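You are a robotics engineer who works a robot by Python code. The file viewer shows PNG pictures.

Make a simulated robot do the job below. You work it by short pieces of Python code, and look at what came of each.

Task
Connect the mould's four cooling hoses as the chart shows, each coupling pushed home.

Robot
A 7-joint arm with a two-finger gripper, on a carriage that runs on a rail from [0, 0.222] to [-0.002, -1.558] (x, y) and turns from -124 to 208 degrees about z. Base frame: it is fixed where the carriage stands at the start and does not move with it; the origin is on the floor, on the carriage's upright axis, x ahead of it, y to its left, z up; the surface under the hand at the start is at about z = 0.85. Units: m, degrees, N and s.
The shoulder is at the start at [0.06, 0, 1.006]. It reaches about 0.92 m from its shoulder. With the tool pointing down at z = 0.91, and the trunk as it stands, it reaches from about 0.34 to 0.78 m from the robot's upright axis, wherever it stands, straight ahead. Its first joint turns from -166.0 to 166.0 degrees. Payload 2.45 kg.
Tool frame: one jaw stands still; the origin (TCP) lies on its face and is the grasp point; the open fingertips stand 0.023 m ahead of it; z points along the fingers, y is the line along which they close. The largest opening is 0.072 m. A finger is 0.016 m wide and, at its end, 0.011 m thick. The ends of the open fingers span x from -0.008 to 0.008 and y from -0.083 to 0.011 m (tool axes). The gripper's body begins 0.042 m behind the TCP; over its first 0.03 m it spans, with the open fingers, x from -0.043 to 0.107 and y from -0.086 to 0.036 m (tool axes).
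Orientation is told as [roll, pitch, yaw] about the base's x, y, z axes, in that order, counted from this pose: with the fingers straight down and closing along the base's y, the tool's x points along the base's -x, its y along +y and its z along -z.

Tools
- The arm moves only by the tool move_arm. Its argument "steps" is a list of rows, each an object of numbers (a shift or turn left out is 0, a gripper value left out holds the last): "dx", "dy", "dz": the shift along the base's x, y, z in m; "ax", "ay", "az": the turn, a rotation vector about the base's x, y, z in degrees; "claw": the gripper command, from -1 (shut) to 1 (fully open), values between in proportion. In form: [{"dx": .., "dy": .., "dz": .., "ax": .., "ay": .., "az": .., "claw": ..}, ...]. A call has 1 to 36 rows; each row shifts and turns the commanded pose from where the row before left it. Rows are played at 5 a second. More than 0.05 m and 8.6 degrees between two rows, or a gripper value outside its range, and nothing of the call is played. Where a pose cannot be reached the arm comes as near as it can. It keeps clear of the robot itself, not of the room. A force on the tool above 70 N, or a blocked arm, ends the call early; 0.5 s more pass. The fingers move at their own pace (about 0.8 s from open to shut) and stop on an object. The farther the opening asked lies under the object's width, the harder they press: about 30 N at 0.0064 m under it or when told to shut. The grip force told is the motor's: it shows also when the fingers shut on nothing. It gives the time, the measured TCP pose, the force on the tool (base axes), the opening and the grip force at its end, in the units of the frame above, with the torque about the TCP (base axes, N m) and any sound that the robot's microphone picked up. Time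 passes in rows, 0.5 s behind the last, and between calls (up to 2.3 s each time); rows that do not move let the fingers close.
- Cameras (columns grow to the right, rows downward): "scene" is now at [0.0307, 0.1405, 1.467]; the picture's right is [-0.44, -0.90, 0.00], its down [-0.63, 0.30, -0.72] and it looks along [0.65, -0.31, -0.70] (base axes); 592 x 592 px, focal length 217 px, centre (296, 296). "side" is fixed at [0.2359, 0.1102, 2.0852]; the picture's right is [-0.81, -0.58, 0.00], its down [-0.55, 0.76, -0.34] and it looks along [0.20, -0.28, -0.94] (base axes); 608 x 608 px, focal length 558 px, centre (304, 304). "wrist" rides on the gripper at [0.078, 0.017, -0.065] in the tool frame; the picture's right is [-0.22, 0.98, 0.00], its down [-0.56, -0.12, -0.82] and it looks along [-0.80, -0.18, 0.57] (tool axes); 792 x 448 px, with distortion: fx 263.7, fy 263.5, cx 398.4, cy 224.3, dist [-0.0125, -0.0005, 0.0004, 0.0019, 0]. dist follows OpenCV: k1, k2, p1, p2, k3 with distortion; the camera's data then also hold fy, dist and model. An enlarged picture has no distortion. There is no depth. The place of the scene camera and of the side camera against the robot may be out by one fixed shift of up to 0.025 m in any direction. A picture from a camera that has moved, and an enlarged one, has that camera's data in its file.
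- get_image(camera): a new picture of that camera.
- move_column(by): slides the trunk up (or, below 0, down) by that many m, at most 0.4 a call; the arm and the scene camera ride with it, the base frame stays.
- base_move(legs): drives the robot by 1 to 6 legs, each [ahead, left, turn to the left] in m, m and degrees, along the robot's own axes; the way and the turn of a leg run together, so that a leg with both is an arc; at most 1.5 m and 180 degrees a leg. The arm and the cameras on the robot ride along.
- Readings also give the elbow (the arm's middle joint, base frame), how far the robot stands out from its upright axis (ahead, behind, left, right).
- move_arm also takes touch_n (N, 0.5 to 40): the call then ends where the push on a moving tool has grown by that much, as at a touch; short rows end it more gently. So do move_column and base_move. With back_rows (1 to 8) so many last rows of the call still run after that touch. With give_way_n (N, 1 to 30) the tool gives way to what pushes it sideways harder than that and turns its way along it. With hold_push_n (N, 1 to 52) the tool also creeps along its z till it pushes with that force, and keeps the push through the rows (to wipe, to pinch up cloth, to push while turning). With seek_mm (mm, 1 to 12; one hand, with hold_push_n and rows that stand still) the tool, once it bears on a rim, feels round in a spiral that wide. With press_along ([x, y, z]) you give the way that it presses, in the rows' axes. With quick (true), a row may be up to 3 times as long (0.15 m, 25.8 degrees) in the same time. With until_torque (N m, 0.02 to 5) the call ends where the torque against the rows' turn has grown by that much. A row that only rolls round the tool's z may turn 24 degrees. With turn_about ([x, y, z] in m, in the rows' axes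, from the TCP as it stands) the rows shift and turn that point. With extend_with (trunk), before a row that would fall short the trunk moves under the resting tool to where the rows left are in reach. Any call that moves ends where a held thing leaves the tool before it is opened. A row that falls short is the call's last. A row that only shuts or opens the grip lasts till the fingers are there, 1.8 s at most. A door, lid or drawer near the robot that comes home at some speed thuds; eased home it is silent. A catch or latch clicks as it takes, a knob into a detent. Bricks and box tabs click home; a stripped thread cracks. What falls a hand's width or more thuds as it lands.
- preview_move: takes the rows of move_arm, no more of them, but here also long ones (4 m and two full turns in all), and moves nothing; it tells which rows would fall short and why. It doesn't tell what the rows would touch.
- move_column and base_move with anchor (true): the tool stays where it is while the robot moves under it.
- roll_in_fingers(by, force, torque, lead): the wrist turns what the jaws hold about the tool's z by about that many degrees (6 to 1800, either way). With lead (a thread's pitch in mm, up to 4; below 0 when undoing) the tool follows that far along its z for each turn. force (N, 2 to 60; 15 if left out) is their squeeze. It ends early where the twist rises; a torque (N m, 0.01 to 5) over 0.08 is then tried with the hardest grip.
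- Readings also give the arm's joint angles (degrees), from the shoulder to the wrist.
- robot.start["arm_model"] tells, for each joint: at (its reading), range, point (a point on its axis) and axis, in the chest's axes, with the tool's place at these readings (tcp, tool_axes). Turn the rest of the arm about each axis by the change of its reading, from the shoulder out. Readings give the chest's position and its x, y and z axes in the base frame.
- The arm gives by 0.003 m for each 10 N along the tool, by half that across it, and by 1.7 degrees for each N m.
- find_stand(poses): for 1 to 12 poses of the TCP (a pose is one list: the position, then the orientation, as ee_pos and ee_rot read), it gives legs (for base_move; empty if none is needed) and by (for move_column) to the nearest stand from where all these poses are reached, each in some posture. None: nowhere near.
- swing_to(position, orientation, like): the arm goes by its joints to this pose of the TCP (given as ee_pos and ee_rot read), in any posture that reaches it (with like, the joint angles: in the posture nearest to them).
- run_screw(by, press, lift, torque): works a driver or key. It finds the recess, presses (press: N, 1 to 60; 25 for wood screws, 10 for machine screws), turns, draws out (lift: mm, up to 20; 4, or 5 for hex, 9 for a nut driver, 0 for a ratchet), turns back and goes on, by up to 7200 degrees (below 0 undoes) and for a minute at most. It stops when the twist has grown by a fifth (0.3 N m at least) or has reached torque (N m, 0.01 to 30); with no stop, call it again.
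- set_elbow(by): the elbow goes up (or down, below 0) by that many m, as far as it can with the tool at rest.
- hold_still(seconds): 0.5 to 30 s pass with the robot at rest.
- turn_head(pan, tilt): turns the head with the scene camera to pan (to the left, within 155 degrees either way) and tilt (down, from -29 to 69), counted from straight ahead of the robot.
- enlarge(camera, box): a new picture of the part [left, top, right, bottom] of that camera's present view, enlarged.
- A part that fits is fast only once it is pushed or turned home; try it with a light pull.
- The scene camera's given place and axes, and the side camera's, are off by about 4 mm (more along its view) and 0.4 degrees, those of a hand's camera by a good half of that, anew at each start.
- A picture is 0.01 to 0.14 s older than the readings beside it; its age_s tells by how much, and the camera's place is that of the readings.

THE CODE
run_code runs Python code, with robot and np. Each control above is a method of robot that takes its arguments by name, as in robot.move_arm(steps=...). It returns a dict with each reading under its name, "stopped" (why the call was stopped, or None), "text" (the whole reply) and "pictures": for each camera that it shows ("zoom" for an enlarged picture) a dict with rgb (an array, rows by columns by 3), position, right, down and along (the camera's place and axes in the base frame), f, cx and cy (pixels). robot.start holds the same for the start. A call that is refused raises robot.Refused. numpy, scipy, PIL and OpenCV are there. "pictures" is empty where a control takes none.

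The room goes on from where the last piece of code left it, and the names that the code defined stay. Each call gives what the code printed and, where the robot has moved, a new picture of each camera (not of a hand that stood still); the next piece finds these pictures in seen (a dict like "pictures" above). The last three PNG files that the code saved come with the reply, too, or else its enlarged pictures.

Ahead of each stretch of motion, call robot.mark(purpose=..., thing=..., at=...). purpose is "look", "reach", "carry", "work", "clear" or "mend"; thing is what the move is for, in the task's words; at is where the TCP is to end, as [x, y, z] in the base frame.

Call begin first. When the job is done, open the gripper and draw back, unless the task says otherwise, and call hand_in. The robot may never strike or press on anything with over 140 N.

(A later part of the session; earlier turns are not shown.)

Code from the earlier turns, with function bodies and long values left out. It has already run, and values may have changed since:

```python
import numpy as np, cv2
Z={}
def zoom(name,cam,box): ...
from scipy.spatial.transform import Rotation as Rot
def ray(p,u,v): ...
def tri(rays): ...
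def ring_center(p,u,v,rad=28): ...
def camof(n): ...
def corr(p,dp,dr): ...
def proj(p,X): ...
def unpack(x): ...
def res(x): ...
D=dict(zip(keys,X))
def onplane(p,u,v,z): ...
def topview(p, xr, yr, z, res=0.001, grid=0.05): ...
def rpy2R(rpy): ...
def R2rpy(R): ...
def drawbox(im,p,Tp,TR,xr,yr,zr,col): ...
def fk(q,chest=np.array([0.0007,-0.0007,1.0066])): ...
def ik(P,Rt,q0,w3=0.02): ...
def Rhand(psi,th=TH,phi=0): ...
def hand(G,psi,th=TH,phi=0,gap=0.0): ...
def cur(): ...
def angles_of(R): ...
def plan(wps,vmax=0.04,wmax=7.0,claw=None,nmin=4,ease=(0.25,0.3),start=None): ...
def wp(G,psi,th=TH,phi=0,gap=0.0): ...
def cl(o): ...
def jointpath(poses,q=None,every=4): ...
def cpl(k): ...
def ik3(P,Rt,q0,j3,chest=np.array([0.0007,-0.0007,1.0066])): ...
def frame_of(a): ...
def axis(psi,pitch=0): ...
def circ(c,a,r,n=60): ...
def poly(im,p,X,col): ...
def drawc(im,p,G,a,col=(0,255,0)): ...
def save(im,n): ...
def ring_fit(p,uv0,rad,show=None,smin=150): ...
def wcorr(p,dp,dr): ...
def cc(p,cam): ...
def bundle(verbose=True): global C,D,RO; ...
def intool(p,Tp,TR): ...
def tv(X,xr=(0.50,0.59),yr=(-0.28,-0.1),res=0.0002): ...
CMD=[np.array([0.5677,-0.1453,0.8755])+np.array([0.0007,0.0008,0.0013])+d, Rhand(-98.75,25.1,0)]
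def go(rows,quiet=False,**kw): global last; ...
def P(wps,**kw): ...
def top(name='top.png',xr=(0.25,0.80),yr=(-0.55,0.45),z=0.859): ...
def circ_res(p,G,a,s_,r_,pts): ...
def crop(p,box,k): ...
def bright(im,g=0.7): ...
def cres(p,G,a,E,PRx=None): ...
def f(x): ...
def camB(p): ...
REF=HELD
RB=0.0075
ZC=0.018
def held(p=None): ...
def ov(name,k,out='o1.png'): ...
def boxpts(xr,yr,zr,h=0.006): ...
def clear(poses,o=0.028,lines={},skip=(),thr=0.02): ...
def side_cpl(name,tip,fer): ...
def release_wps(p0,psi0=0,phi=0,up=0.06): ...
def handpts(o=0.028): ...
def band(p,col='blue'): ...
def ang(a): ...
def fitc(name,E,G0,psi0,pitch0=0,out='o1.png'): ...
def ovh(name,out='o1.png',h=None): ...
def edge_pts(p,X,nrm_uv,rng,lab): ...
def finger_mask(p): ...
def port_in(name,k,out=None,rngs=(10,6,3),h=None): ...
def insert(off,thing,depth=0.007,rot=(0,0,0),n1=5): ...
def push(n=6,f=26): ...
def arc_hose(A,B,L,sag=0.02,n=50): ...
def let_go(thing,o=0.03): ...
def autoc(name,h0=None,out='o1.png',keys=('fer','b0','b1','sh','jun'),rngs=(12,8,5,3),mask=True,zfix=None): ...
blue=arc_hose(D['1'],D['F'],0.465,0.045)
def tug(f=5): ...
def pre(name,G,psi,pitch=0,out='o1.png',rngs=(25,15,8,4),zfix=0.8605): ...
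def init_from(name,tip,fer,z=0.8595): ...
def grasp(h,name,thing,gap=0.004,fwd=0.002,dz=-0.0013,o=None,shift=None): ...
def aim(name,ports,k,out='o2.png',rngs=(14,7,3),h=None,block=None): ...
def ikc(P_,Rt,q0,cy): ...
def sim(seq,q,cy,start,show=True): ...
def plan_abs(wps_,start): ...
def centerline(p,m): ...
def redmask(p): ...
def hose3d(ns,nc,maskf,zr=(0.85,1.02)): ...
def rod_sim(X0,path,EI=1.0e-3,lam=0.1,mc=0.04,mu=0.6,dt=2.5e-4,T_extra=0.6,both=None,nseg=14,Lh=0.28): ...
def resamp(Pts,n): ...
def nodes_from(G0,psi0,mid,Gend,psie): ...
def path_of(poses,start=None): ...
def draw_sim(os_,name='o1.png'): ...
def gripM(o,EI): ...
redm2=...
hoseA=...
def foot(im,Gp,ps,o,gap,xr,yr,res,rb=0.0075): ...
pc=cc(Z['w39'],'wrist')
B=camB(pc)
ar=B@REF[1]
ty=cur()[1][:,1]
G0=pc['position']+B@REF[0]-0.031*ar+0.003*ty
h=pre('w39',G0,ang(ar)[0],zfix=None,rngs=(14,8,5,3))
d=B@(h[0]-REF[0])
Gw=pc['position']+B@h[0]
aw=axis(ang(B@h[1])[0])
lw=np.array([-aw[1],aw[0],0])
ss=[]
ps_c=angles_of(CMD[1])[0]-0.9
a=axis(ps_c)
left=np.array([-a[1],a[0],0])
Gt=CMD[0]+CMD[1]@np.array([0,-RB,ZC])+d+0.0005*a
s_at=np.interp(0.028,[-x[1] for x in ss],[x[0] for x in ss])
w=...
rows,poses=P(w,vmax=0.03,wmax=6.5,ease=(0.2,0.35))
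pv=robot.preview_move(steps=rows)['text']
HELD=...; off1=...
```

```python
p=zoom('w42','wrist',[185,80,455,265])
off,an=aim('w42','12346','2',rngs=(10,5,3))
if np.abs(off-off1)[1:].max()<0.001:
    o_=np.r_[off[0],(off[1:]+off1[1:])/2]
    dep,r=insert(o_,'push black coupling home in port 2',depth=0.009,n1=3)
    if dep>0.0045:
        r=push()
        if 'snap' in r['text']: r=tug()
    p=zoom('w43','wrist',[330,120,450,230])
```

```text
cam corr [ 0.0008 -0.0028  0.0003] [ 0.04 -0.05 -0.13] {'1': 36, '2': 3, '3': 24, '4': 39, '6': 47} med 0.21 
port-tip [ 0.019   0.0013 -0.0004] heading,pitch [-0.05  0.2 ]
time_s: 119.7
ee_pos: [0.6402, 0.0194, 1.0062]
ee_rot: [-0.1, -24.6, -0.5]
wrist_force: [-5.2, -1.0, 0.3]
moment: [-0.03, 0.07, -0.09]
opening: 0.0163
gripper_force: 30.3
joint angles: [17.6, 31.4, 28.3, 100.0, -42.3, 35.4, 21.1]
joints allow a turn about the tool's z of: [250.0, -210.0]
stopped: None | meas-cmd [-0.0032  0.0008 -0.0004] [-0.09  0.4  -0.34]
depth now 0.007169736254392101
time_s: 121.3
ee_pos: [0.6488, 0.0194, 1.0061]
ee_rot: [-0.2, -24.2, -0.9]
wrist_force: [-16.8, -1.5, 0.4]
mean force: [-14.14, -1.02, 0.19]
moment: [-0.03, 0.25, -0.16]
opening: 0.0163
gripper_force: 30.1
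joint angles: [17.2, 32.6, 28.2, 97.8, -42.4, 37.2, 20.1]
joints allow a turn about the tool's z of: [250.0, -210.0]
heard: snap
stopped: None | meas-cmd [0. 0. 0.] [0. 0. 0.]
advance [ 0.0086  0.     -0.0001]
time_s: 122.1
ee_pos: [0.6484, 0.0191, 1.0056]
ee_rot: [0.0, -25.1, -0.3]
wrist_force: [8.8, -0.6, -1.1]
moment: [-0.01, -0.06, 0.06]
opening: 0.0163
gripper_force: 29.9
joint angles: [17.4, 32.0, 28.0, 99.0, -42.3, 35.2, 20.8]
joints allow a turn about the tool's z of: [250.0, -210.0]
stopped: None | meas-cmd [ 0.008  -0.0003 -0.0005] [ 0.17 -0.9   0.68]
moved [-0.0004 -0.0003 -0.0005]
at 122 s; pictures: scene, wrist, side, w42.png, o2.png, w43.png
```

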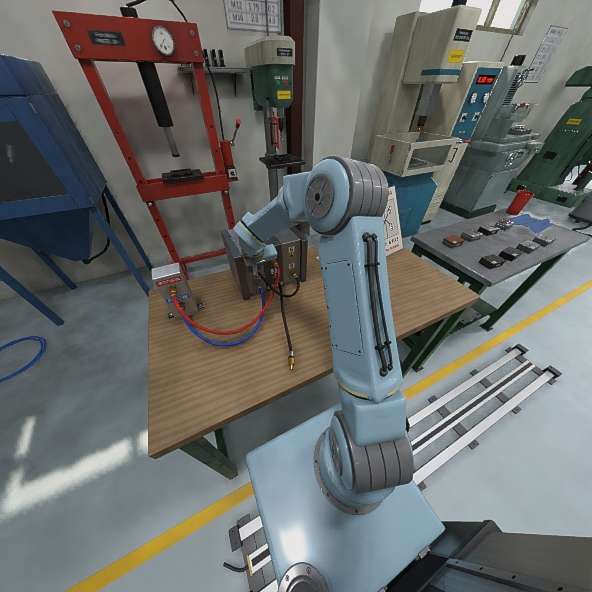

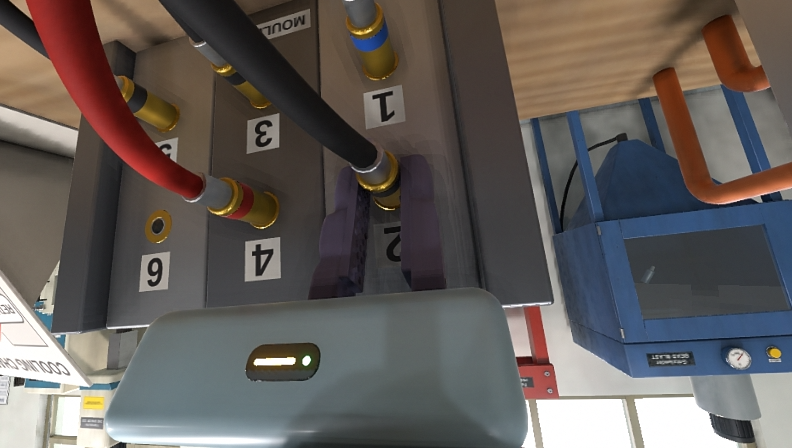

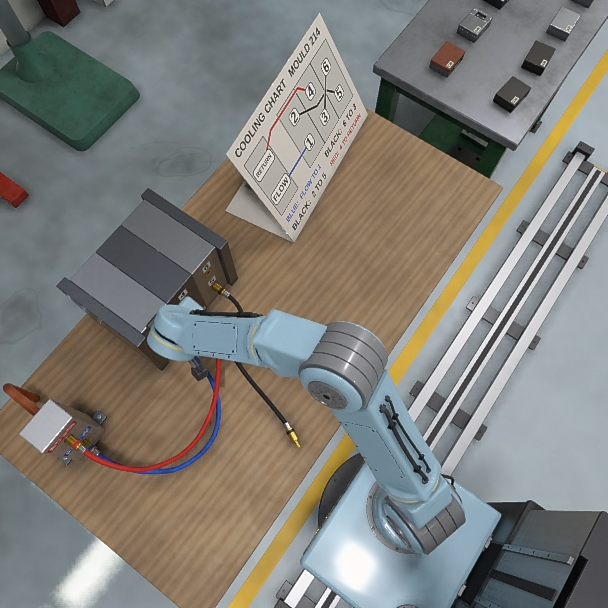

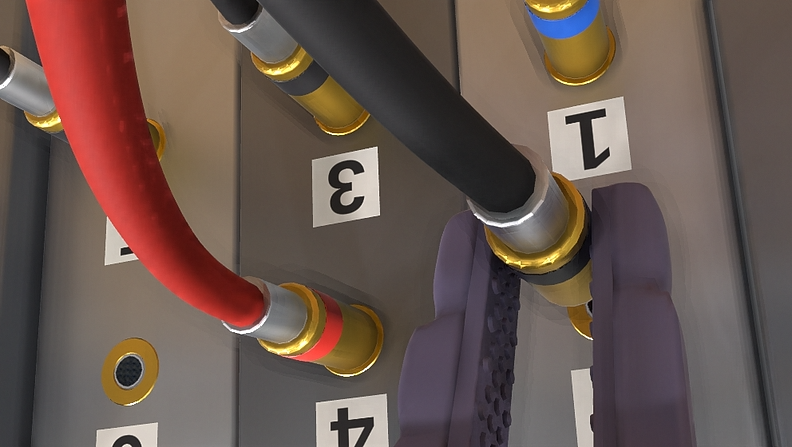

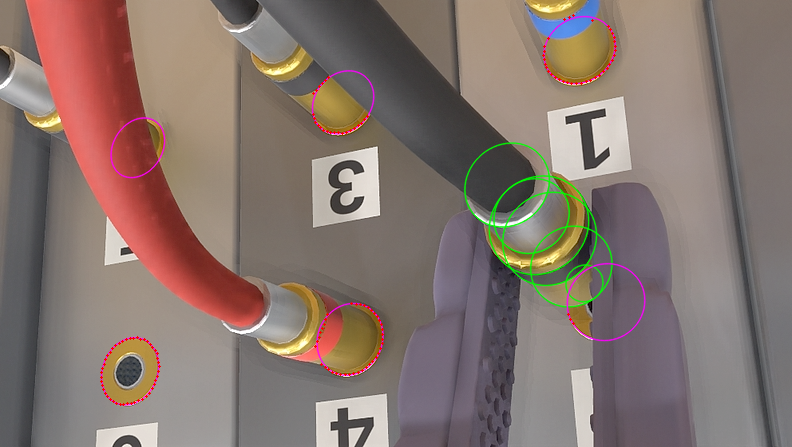

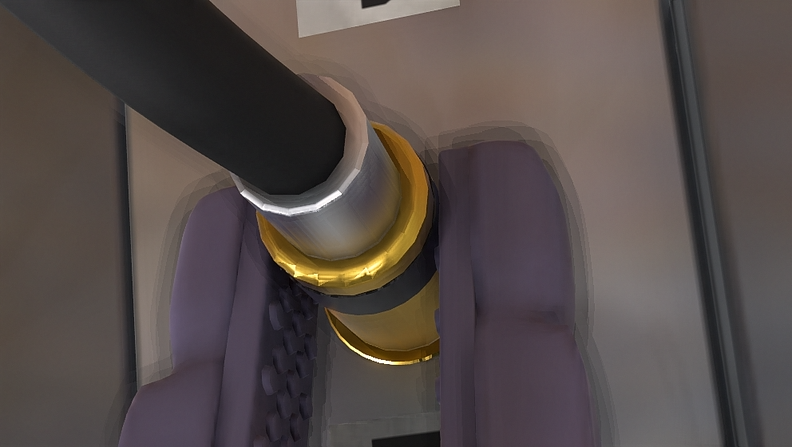

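```python
p=zoom('s16','side',[240,385,342,487])
G,psi,L=side_cpl('s13',(198,543),(131,422));G[2]=0.859;psi-=360
pcs=cc(p,'side');im=p['rgb'].copy();drawc(im,pcs,G+[0,0,0.001],axis(psi));save(im,'o1.png')
p0=cur()[0].copy()
loopB=arc_hose(D['5'],D['2'],0.28,-0.01)
wps=release_wps(p0,up=0.045)+[wp((0.53,0.012,1.045),-45),wp((0.43,0.014,1.01),-120),wp((0.36,0.015,0.945),-185),wp(G+[0,0,0.045],psi,gap=0.005)]
rows,poses=plan(wps,vmax=0.045,wmax=8,claw=cl(0.03),ease=(0.2,0.2),start=(p0,Rhand(-0.3)))
print(len(rows));jointpath(poses+[hand(G,psi)]);clear(poses+[hand(G,psi)],0.03,{'red':(redm2,0.005),'B':(loopB,0.005),'blue':(blue,0.005)},thr=0.03)
big=[]
for i in range(0,len(rows),2):
    ch=rows[i:i+2];Rr=Rot.identity()
    for w_ in ch: Rr=Rot.from_rotvec([w_['ax'],w_['ay'],w_['az']],degrees=True)*Rr
    big.append(dict(zip(['dx','dy','dz','ax','ay','az'],[sum(w_[k] for w_ in ch) for k in('dx','dy','dz')]+Rr.as_rotvec(degrees=True).tolist())))
print(robot.preview_move(steps=big+[dict(dz=-0.045)])['text'])
```

```text
32
0 [0.646 0.021 1.01 ] [ 17.  31.  28.  99. -41.  36.  20.] 0.0
4 [0.585 0.023 1.057] [ 13.  20.  23. 107. -39.  39.  30.] 0.0
8 [0.533 0.023 1.061] [ -2.  15.  10. 112. -47.  50.  64.] 0.0
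12 [0.49  0.021 1.054] [ -9.  15.   5. 113. -50.  65.  90.] 0.0
16 [0.456 0.018 1.036] [-12.  17.   1. 114. -46.  75. 111.] 0.0
20 [0.421 0.015 1.014] [-11.  18.  -2. 116. -37.  79. 131.] 0.0
24 [0.385 0.01  0.983] [ -9.  19.  -6. 122. -23.  75. 152.] 0.0
28 [0.355 0.004 0.939] [ -5.  21.  -9. 131.  -7.  62. 167.] 0.0
32 [0.349 0.005 0.875] [ -2.  30.  -7. 135.   5.  48. 171.] 0.0
{('body', 'mould'): (0.0256, 0), ('body', 'epl'): (0.0152, 0), ('box', 'epl'): (0.0262, 0), ('cam', 'table'): (0.028, 32), ('ffix', 'mould'): (0.0073, 0), ('ffix', 'epl'): (0.0119, 0), ('ffix', 'table'): (0.0001, 32), ('ffix', 'B'): (0.0064, 0), ('fmov', 'mould'): (0.0074, 0), ('fmov', 'table'): (0.0001, 32), ('fmov', 'B'): (0.0137, 0)}
every row is in reach
at 122 s; pictures: scene, wrist, side, s16.png, o1.png
```

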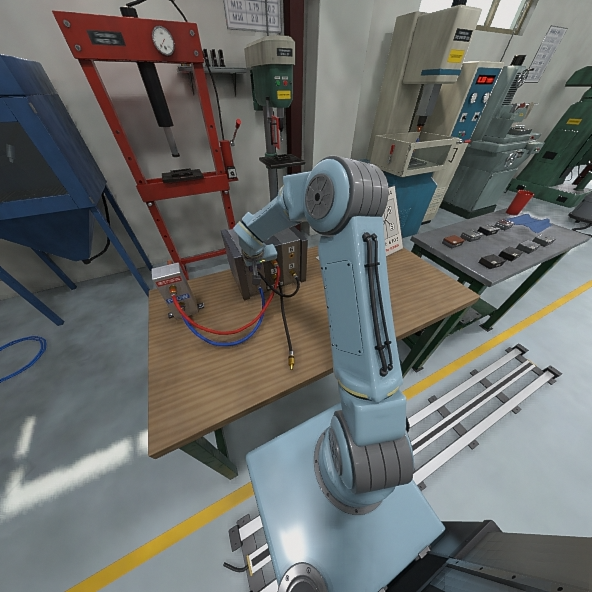

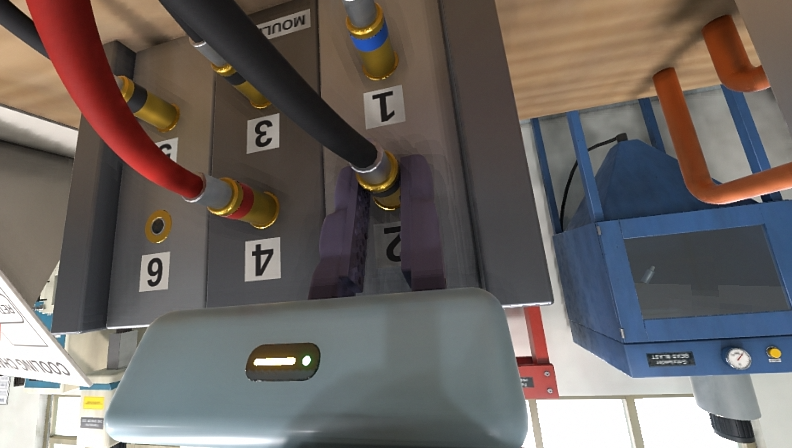

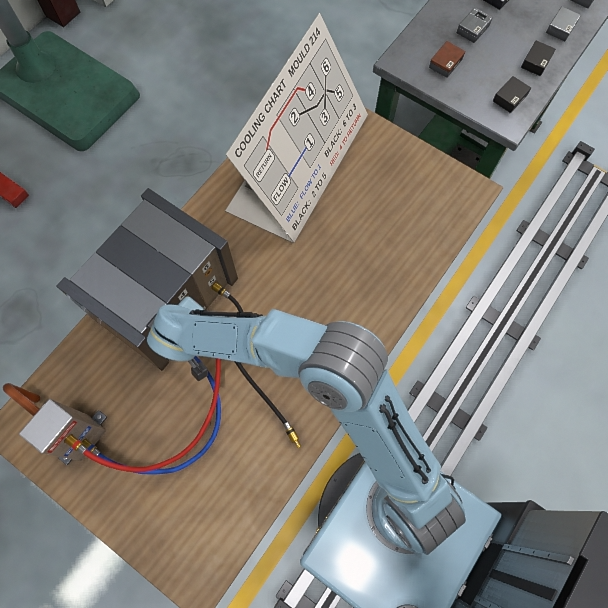

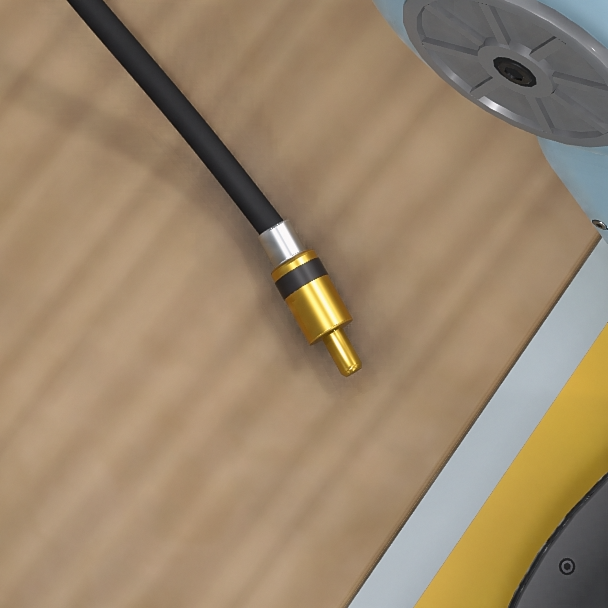

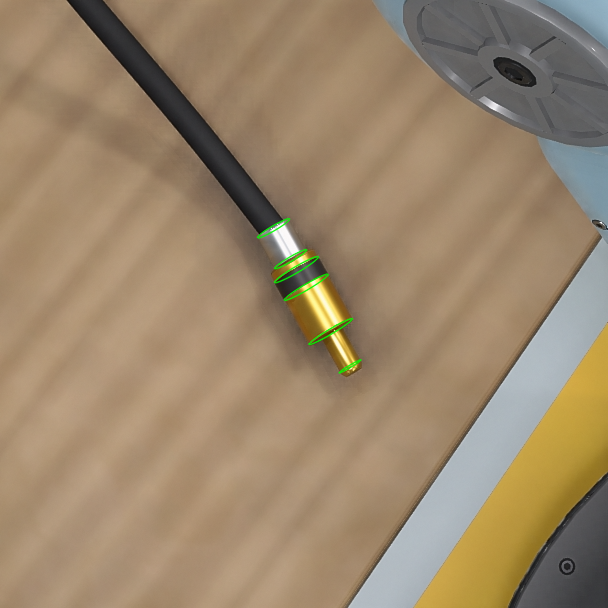

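```python
let_go('black coupling in port 2',o=0.03)
CMD[1]=Rhand(-0.3,25,0)
wps[-1]=wp(G+[0,0,0.045],psi+2,gap=0.005)
rows,poses=P(wps,vmax=0.045,wmax=8,claw=cl(0.03),ease=(0.2,0.2))
robot.mark(purpose='reach',thing='other coupling of the first black hose',at=hand(G,psi)[0].tolist())
r=go(rows)
p=zoom('w44','wrist',[290,10,450,170]);h=pre('w44',G,psi,zfix=None)
top()
```

```text
time_s: 122.8
ee_pos: [0.6479, 0.019, 1.007]
ee_rot: [0.0, -25.2, -0.2]
wrist_force: [-0.3, 2.1, -0.9]
moment: [-0.02, 0.02, -0.02]
opening: 0.0303
gripper_force: 0.2
joint angles: [17.2, 32.1, 27.9, 99.0, -42.4, 35.0, 20.9]
joints allow a turn about the tool's z of: [250.0, -210.0]
stopped: None | meas-cmd [-0.0005 -0.0001  0.0014] [-0.  -0.1  0.1]
time_s: 129.7
ee_pos: [0.3476, 0.0, 0.9206]
ee_rot: [-0.2, -24.7, 157.2]
wrist_force: [0.7, -0.7, 1.1]
moment: [-0.01, -0.01, 0.01]
opening: 0.0303
gripper_force: 0.0
joint angles: [-6.7, 23.3, -13.6, 133.5, 0.7, 57.2, 167.5]
joints allow a turn about the tool's z of: [140.0, -360.0]
stopped: None | meas-cmd [ 0.0004 -0.0007  0.0003] [ 0.05 -0.35 -0.22]
w44 med 0.46 n 160 G [0.3449 0.0135 0.8623] | vs reference: world [ 0.0004  0.0043 -0.0434] along 0.0016 ang [-1.88 -0.33]
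at 130 s; pictures: scene, wrist, side, w44.png, o1.png, top.png
```

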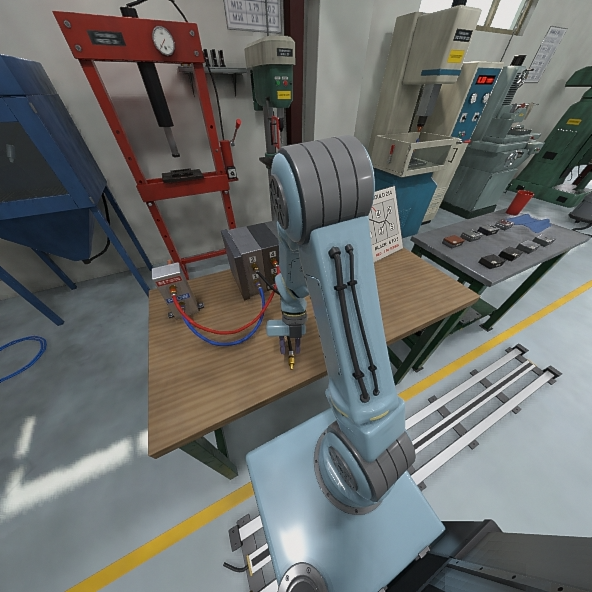

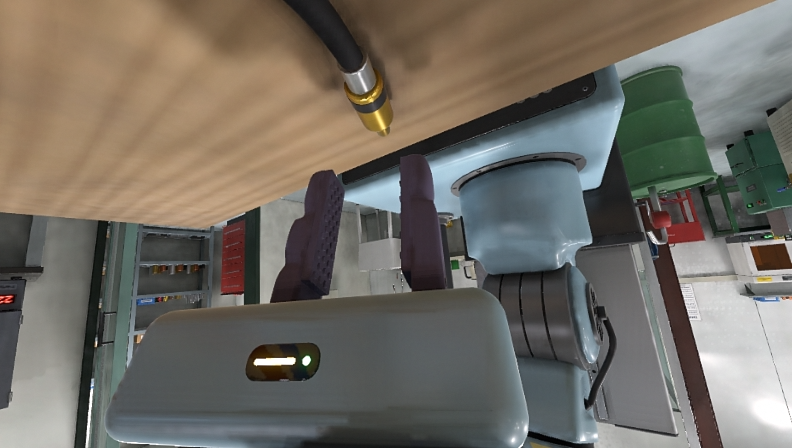

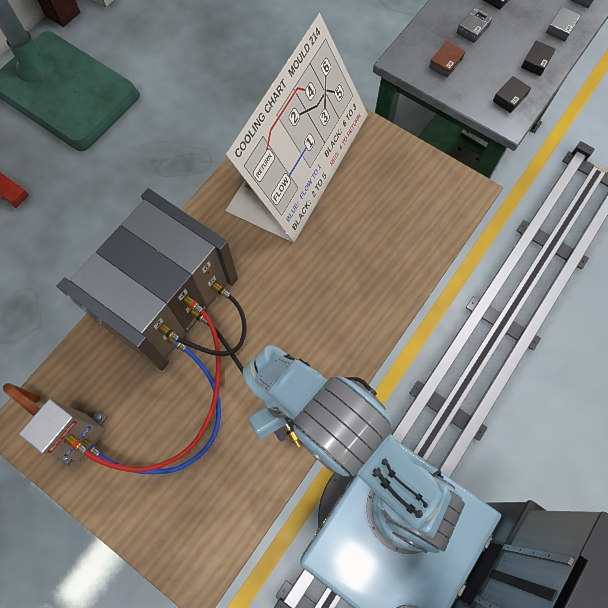

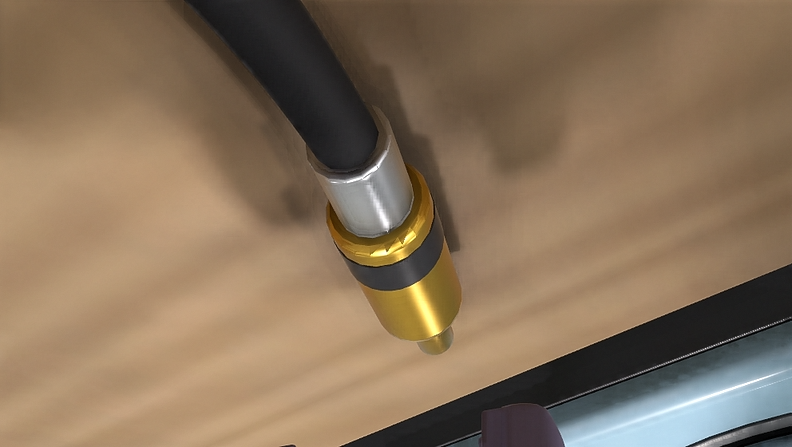

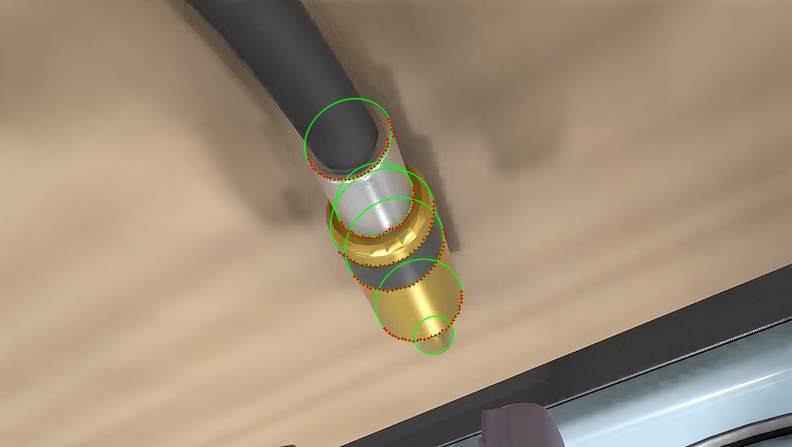

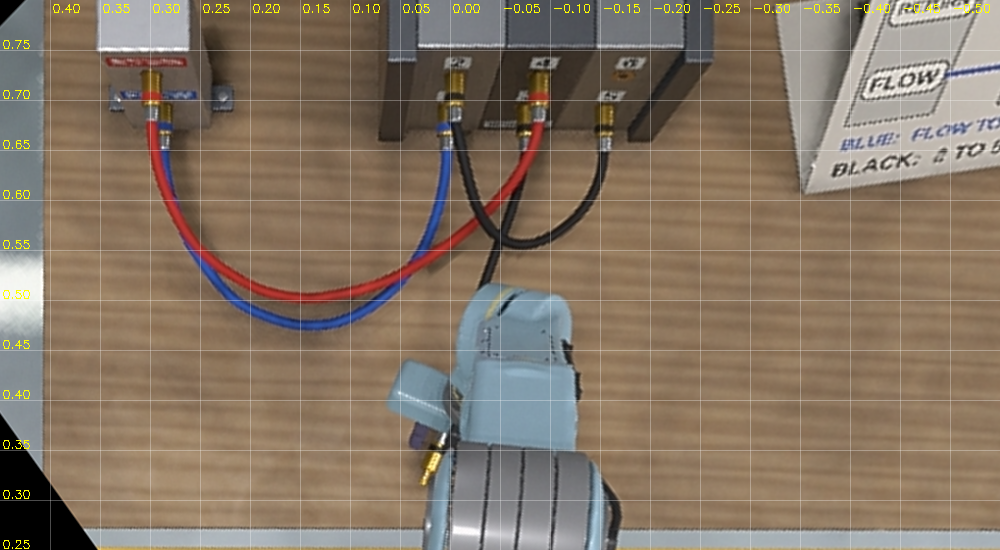

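```python
r=grasp(h,'w44','other coupling of the first black hose',gap=0.003,fwd=0.0005,dz=-0.002)
p=zoom('w45','wrist',[330,120,450,230]);HELD=autoc('w45',(REF[0]+0.001*REF[1],REF[1]),rngs=(14,8,5,3))
sd=cc(Z['side_now'],'side')
def fromtop(x,y,z):
    o=sd['position'];P_=np.array([x,y,0.859]);return o+(P_-o)*(o[2]-z)/(o[2]-0.859)
loopB=resamp(np.array([D['5'],D['5']-[0.043,0,0],fromtop(0.60,-0.138,0.922),fromtop(0.565,-0.10,0.94),fromtop(0.555,-0.072,0.955),fromtop(0.57,-0.04,0.972),fromtop(0.62,-0.015,0.985),D['2']-[0.043,0,0],D['2']]),60)
w=[wp((0.352,0.008,0.89),162),wp((0.385,-0.08,0.945),205),wp((0.455,-0.168,0.985),265),wp((0.54,-0.172,1.0),320),wp((0.595,-0.147,0.994),353),wp((0.6225,-0.1398,0.991),359.8)]
rows,poses=P(w,vmax=0.035,wmax=8,ease=(0.15,0.28));print(len(rows));jointpath(poses)
clear(poses,0.017,{'red':(redm2,0.005),'B':(loopB,0.005)},thr=0.03)
print([round(float(np.linalg.norm(g-0.025*a_-(D['3']-[0.043,0,0]))),3) for g,a_ in path_of(poses)])
print(max(np.linalg.norm([w_['ax'],w_['ay'],w_['az']]) for w_ in rows))
```

```text
target G [0.343  0.015  0.8586] dpsi -1.9 pitch -0.7
time_s: 131.3
ee_pos: [0.3461, 0.0035, 0.8771]
ee_rot: [-0.1, -24.8, 155.4]
wrist_force: [-0.3, 0.4, 0.2]
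moment: [0.01, -0.01, 0.0]
opening: 0.0164
gripper_force: 30.1
joint angles: [-15.3, 31.6, -24.4, 135.0, 14.6, 51.6, 157.2]
joints allow a turn about the tool's z of: [130.0, -360.0]
stopped: None | meas-cmd [-0.0001 -0.0002  0.0022] [-0.   -0.22 -0.11]
w45 med 0.5 n 102 G [0.3433 0.0132 0.8621] | vs reference: world [-0.0004  0.0001  0.    ] along 0.0004 ang [0.03 0.21]
31
0 [0.348 0.003 0.88 ] [-15.  31. -24. 135.  13.  53. 158.] 0.0
4 [ 0.375 -0.033  0.938] [-14.  25. -23. 127. -11.  65. 148.] 0.0
8 [ 0.402 -0.094  0.967] [ -8.  23. -19. 122. -29.  66. 127.] 0.0
12 [ 0.437 -0.146  0.99 ] [ -2.  21. -15. 119. -40.  59. 106.] 0.0
16 [ 0.475 -0.161  1.005] [  4.  19. -10. 118. -45.  47.  85.] 0.0
20 [ 0.519 -0.161  1.015] [ 13.  19.  -1. 116. -42.  35.  58.] 0.0
24 [ 0.56  -0.153  1.014] [ 29.  22.  16. 112. -31.  28.  21.] 0.0
28 [ 0.603 -0.135  1.009] [ 36.  28.  28. 105. -27.  30.  -4.] 0.0
30 [ 0.615 -0.132  1.007] [ 36.  30.  29. 102. -26.  32.  -7.] 0.0
{('cam', 'B'): (0.013, 7), ('ffix', 'table'): (0.0052, 0), ('fmov', 'table'): (0.0052, 0)}
[0.278, 0.275, 0.267, 0.257, 0.247, 0.239, 0.233, 0.227, 0.223, 0.218, 0.215, 0.212, 0.21, 0.208, 0.206, 0.203, 0.198, 0.193, 0.188, 0.183, 0.178, 0.173, 0.167, 0.162, 0.155, 0.148, 0.139, 0.131, 0.123, 0.115, 0.111, 0.109]
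7.86992
at 131 s; pictures: scene, wrist, side, w45.png, o1.png
```

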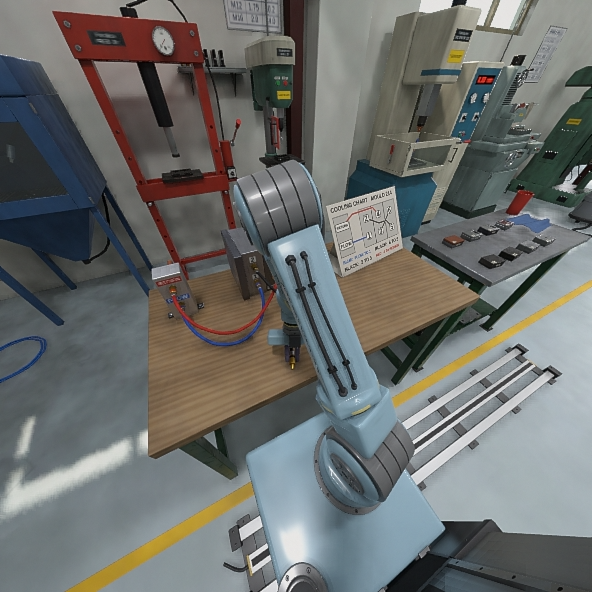

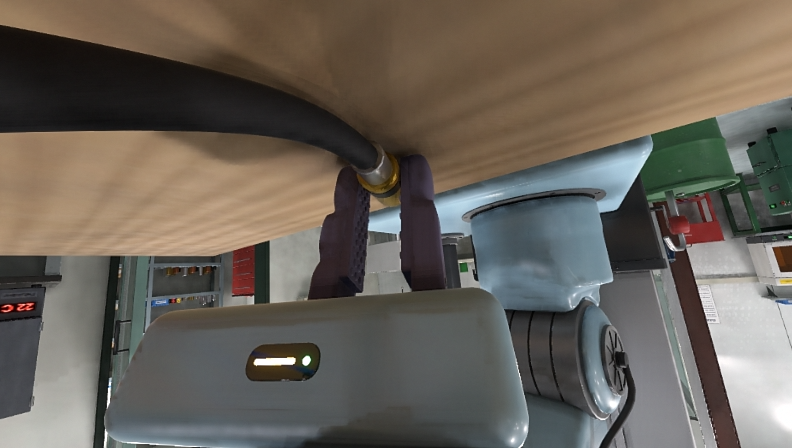

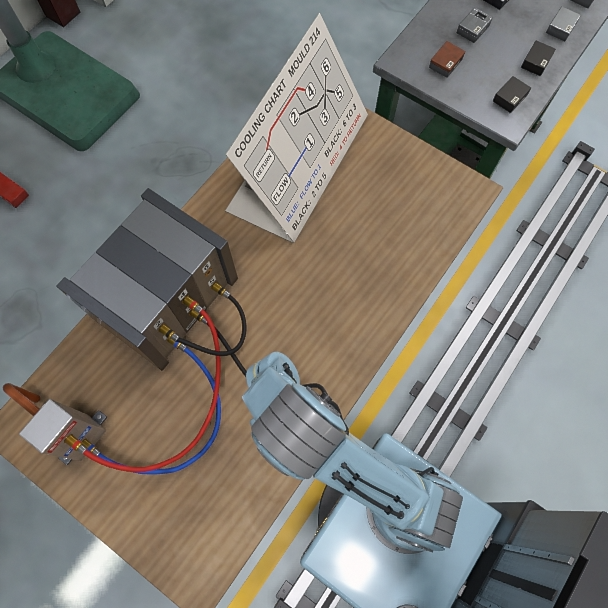

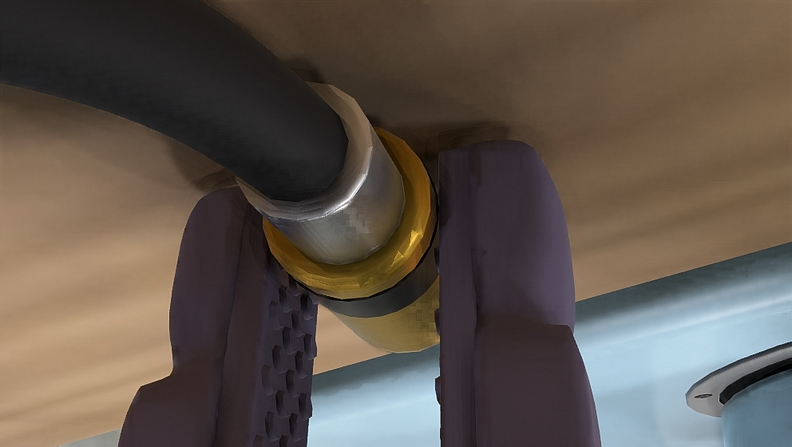

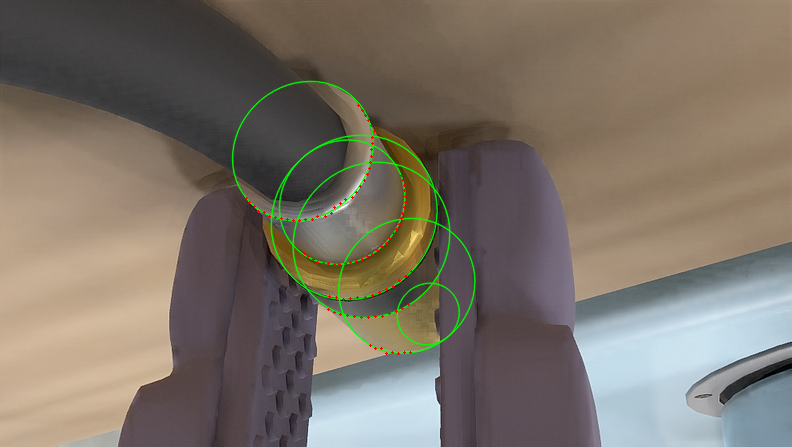

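```python
def pw(pv,ps): return wp(np.array(pv)+0.025*axis(ps),ps)
w=[pw((0.372,-0.012,0.885),165),pw((0.372,-0.08,0.915),192),pw((0.395,-0.15,0.95),228),pw((0.455,-0.18,0.98),275),pw((0.52,-0.168,0.997),322),pw((0.571,-0.146,0.994),353),wp((0.6225,-0.1398,0.991),359.8)]
rows,poses=P(w,vmax=0.035,wmax=8,ease=(0.15,0.28));print(len(rows));jointpath(poses)
clear(poses,0.017,{'red':(redm2,0.005),'B':(loopB,0.005)},thr=0.03)
print([round(float(np.linalg.norm(g-0.025*a_-(D['3']-[0.043,0,0]))),3) for g,a_ in path_of(poses)])
pv=robot.preview_move(steps=rows)['text'];print(pv)
if 'every row is in reach' in pv:
    robot.mark(purpose='carry',thing='first black hose coupling to port 6',at=hand((0.654,-0.1406,0.991),0)[0].tolist())
    r=go(rows)
    p=zoom('w46','wrist',[330,120,450,230]);HELD=autoc('w46',HELD,rngs=(10,6,4,3))
    off1,an=port_in('w46','6','o1.png',rngs=(14,7,3))
    top()
```

```text
31
0 [0.347 0.001 0.879] [-15.  31. -24. 135.  13.  52. 158.] 0.0
4 [ 0.355 -0.061  0.921] [-11.  26. -24. 130. -11.  59. 145.] 0.0
8 [ 0.371 -0.142  0.953] [ -3.  23. -22. 126. -30.  58. 124.] 0.0
12 [ 0.411 -0.182  0.978] [  2.  20. -18. 123. -41.  52. 105.] 0.0
16 [ 0.464 -0.197  0.996] [  8.  20. -11. 119. -45.  42.  83.] 0.0
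20 [ 0.513 -0.184  1.011] [ 17.  19.   0. 116. -41.  33.  55.] 0.0
24 [ 0.559 -0.159  1.013] [ 30.  22.  17. 112. -31.  28.  21.] 0.0
28 [ 0.603 -0.136  1.009] [ 37.  29.  29. 104. -28.  31.  -3.] 0.0
30 [ 0.615 -0.132  1.007] [ 36.  30.  29. 102. -27.  32.  -6.] 0.0
{('ffix', 'table'): (0.004, 0), ('fmov', 'table'): (0.004, 0)}
[0.278, 0.275, 0.268, 0.262, 0.258, 0.256, 0.256, 0.256, 0.255, 0.254, 0.252, 0.25, 0.246, 0.241, 0.235, 0.229, 0.223, 0.217, 0.21, 0.203, 0.195, 0.187, 0.178, 0.169, 0.16, 0.151, 0.142, 0.132, 0.124, 0.116, 0.111, 0.109]
every row is in reach
time_s: 137.9
ee_pos: [0.6153, -0.1321, 1.0082]
ee_rot: [-0.2, -25.1, -0.1]
wrist_force: [0.5, 0.5, -0.1]
moment: [-0.01, 0.01, -0.02]
opening: 0.0164
gripper_force: 30.2
joint angles: [34.9, 29.9, 27.2, 102.1, -25.2, 31.4, -7.8]
joints allow a turn about the tool's z of: [270.0, -190.0]
stopped: None | meas-cmd [0.0004 0.0002 0.0009] [-0.18 -0.1   0.02]
w46 med 0.43 n 99 G [ 0.6221 -0.1399  0.9935] | vs reference: world [ 0.0013  0.0001 -0.0003] along 0.0013 ang [-0.12  0.59]
6 n 5 med 0.01 seen-model [0.     0.0023 0.0005] port-tip [ 0.0154  0.0018 -0.0021] heading,pitch [-0.25  0.54]
at 138 s; pictures: scene, wrist, side, w46.png, o1.png, top.png
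```

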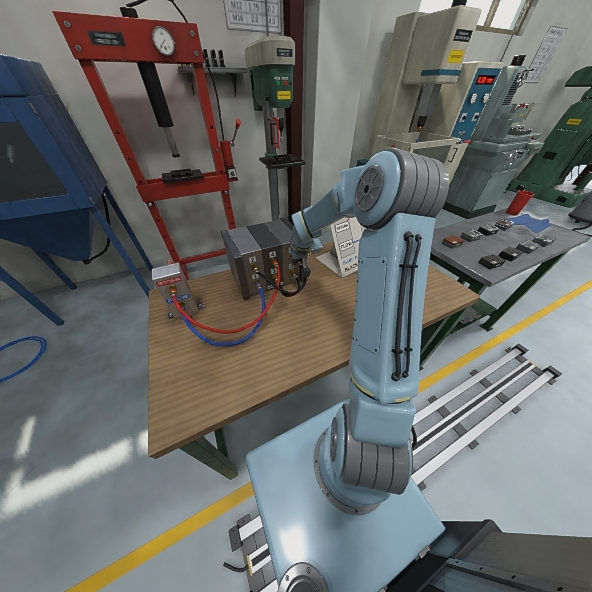

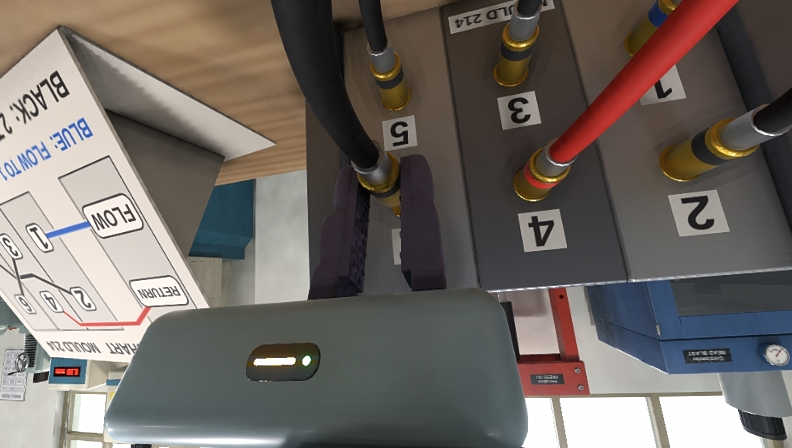

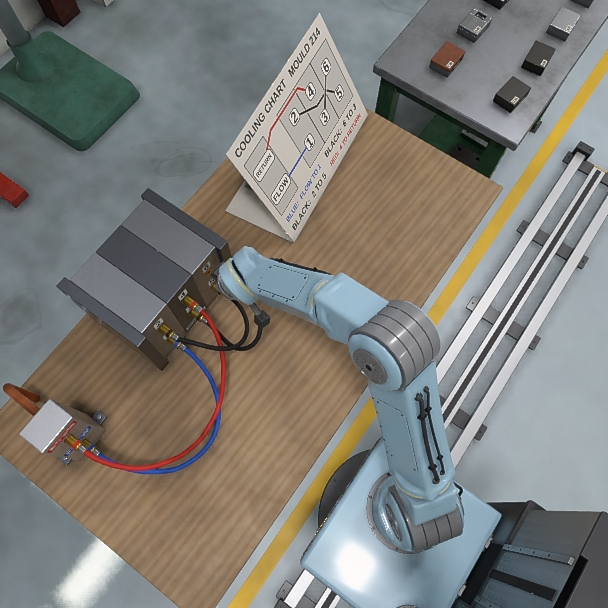

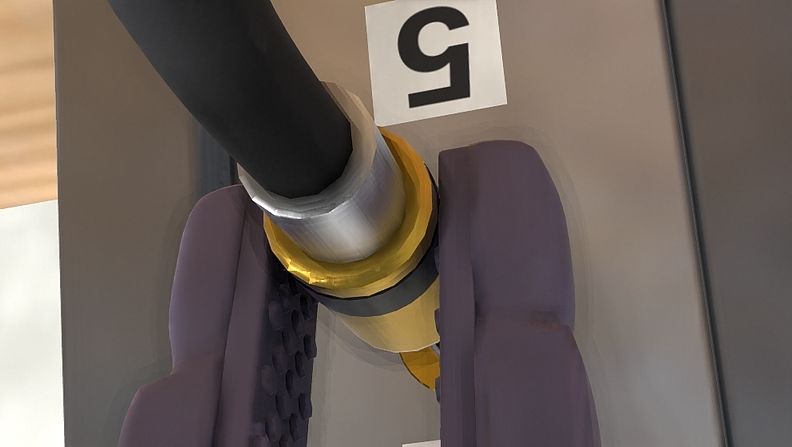

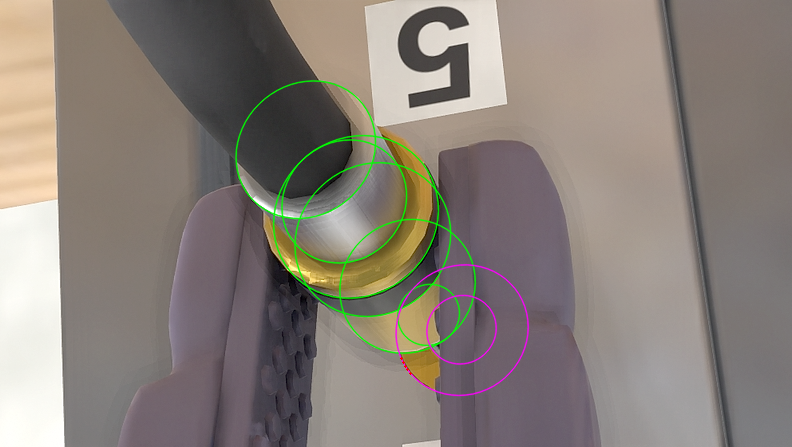

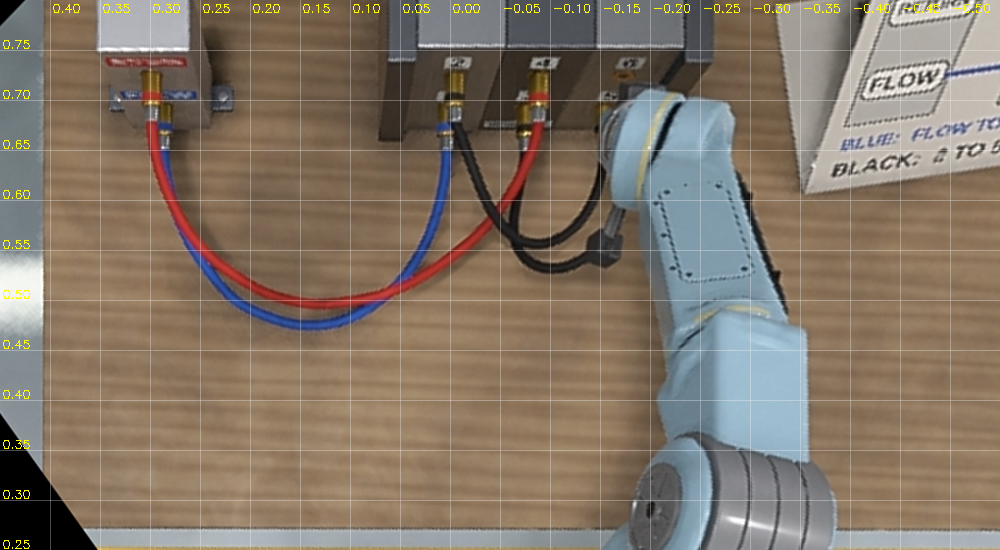

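```python
p=zoom('w47','wrist',[360,40,720,240])
off,an=aim('w47','23456','6',rngs=(8,5,3))
```

```text
cam corr [ 0.0003 -0.002  -0.0002] [ 0.08  0.1  -0.13] {'2': 33, '3': 33, '4': 32, '5': 33} med 0.19 
port-tip [ 0.0153  0.0017 -0.0021] heading,pitch [-0.38  0.44]
at 138 s; pictures: w47.png, o2.png
```

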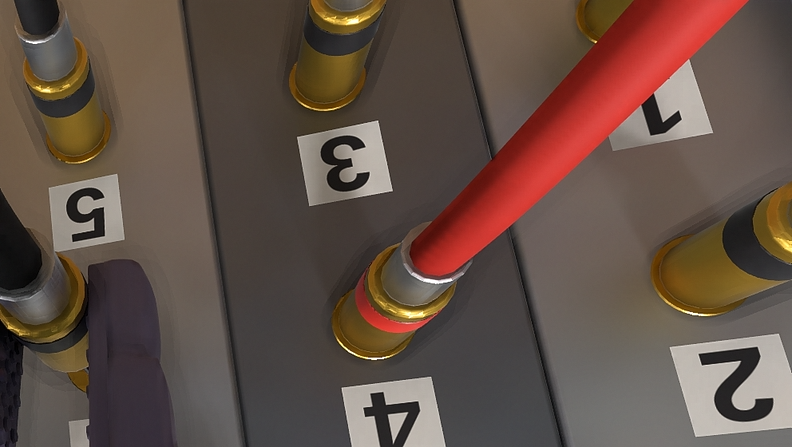

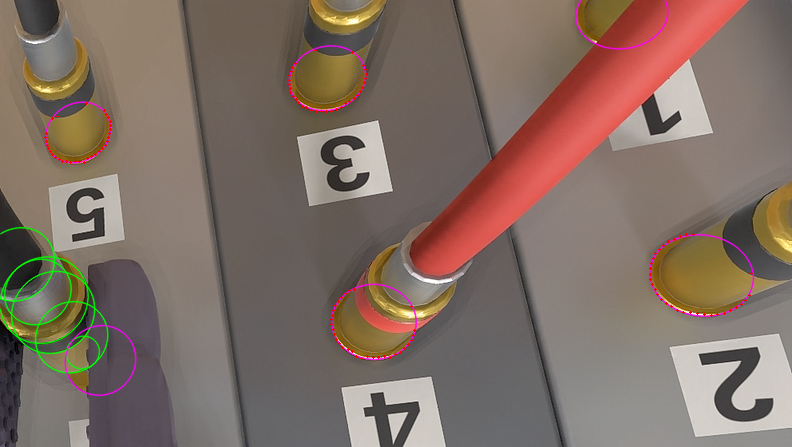

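```python
dep,r=insert(np.array([0.0153,0.0015,-0.0021]),'push black coupling home in port 6',depth=0.009,n1=3)
if dep>0.0045:
    r=push()
    if 'snap' in r['text']: r=tug()
p=zoom('w48','wrist',[330,120,450,230])
```

```text
time_s: 139.6
ee_pos: [0.6395, -0.1304, 1.0067]
ee_rot: [-0.2, -25.0, -0.2]
wrist_force: [-4.0, 1.4, 1.5]
moment: [0.02, 0.01, 0.01]
opening: 0.0164
gripper_force: 29.8
joint angles: [32.4, 32.7, 26.0, 97.2, -26.3, 33.7, -7.7]
joints allow a turn about the tool's z of: [270.0, -190.0]
stopped: None | meas-cmd [0.0003 0.0004 0.0015] [-0.18  0.   -0.08]
depth now 0.0089
time_s: 141.2
ee_pos: [0.647, -0.1308, 1.0071]
ee_rot: [-0.2, -24.5, -0.4]
wrist_force: [-16.4, 2.4, 2.0]
mean force: [-13.68, 1.37, 1.69]
moment: [-0.01, 0.14, -0.08]
opening: 0.0164
gripper_force: 30.4
joint angles: [31.4, 33.8, 25.5, 95.0, -26.9, 35.6, -8.0]
joints allow a turn about the tool's z of: [270.0, -190.0]
heard: snap
stopped: None | meas-cmd [0. 0. 0.] [0. 0. 0.]
advance [ 0.0075 -0.0004  0.0004]
time_s: 142.0
ee_pos: [0.6468, -0.1309, 1.0067]
ee_rot: [0.0, -25.3, -0.4]
wrist_force: [5.1, -0.7, -0.8]
moment: [0.03, -0.02, 0.02]
opening: 0.0164
gripper_force: 30.3
joint angles: [32.0, 33.3, 25.8, 95.9, -26.3, 34.0, -7.8]
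joints allow a turn about the tool's z of: [270.0, -190.0]
stopped: None | meas-cmd [ 0.008  -0.0001 -0.0004] [ 0.18 -0.8   0.08]
moved [-0.0002 -0.0001 -0.0004]
at 142 s; pictures: scene, wrist, side, w48.png
```

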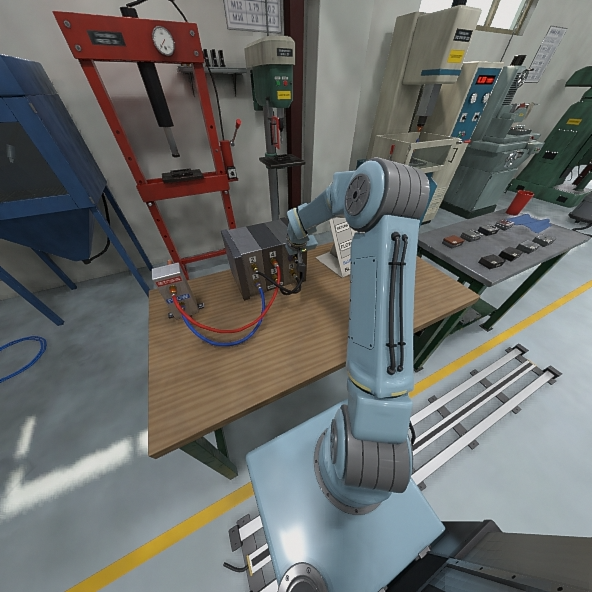

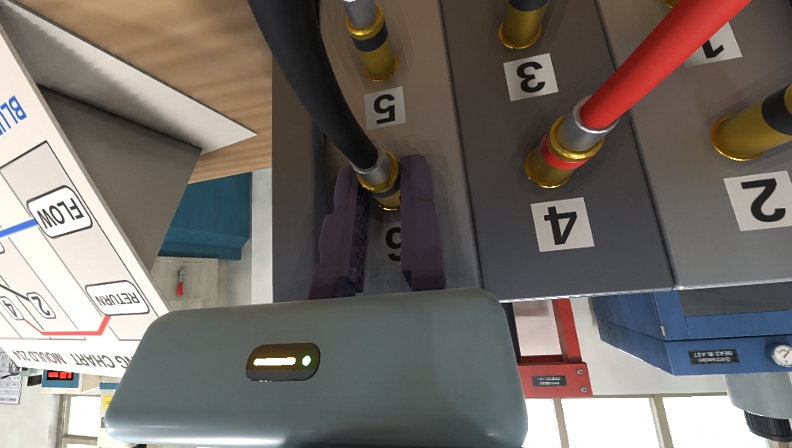

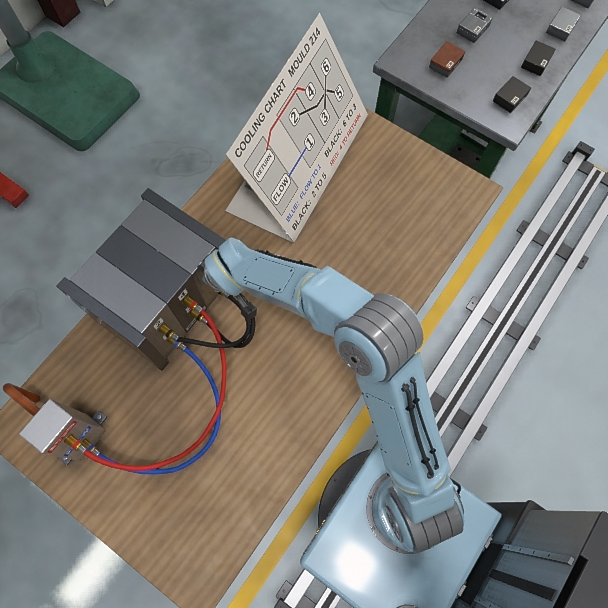

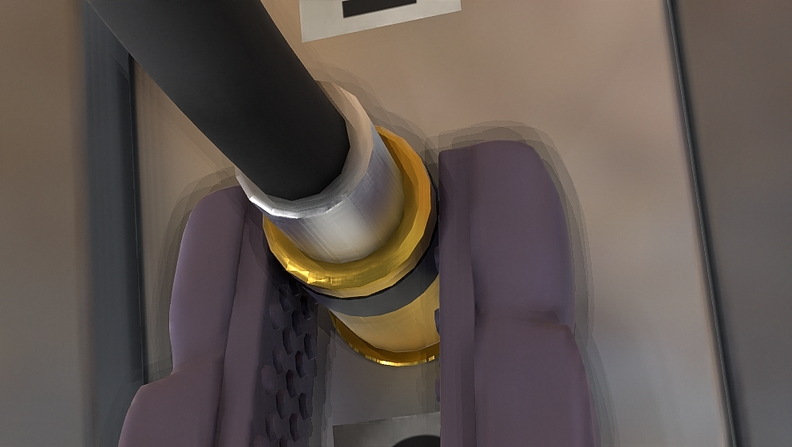

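```python
p0=cur()[0].copy()
let_go('black coupling in port 6',o=0.027)
CMD[1]=Rhand(-0.3,25,0)
wps=release_wps(p0,up=0.05)+[wp((0.46,-0.26,1.11),12,22)]
rows,poses=P(wps,vmax=0.04,wmax=7,ease=(0.3,0.35),claw=lambda t:cl(0.027) if t<0.45 else 1.0)
clear(poses[:4],0.027);clear(poses[4:],0.072)
robot.mark(purpose='clear',thing='mould and hoses',at=wps[-1][0].tolist())
r=go(rows)
p=zoom('f1','side',[140,250,280,390]);p=zoom('f2','scene',[230,230,315,315]);p=zoom('f3','side',[30,395,132,497])
```

```text
time_s: 142.7
ee_pos: [0.6454, -0.1298, 1.0061]
ee_rot: [0.3, -24.9, -0.5]
wrist_force: [1.3, 1.4, 0.1]
moment: [0.1, 0.0, 0.01]
opening: 0.0264
gripper_force: 0.2
joint angles: [32.2, 33.5, 26.1, 95.8, -26.1, 34.6, -8.2]
joints allow a turn about the tool's z of: [270.0, -190.0]
stopped: None | meas-cmd [-0.0014  0.0011 -0.0006] [0.27 0.4  0.03]
{('ffix', 'mould'): (0.0107, 0), ('fmov', 'mould'): (0.0107, 0), ('fmov', 'epr'): (0.0112, 0)}
{}
time_s: 145.1
ee_pos: [0.4485, -0.254, 1.1251]
ee_rot: [0.0, -21.9, 11.7]
wrist_force: [-0.1, -0.4, 0.2]
moment: [-0.02, 0.0, 0.01]
opening: 0.0719
gripper_force: 0.0
joint angles: [73.2, 13.1, 39.9, 105.4, -5.8, 58.2, -67.7]
joints allow a turn about the tool's z of: [250.0, -150.0]
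stopped: None | meas-cmd [-0.0033  0.0001 -0.0016] [-0.02  0.1  -0.3 ]
at 145 s; pictures: scene, wrist, side, f1.png, f2.png, f3.png
```

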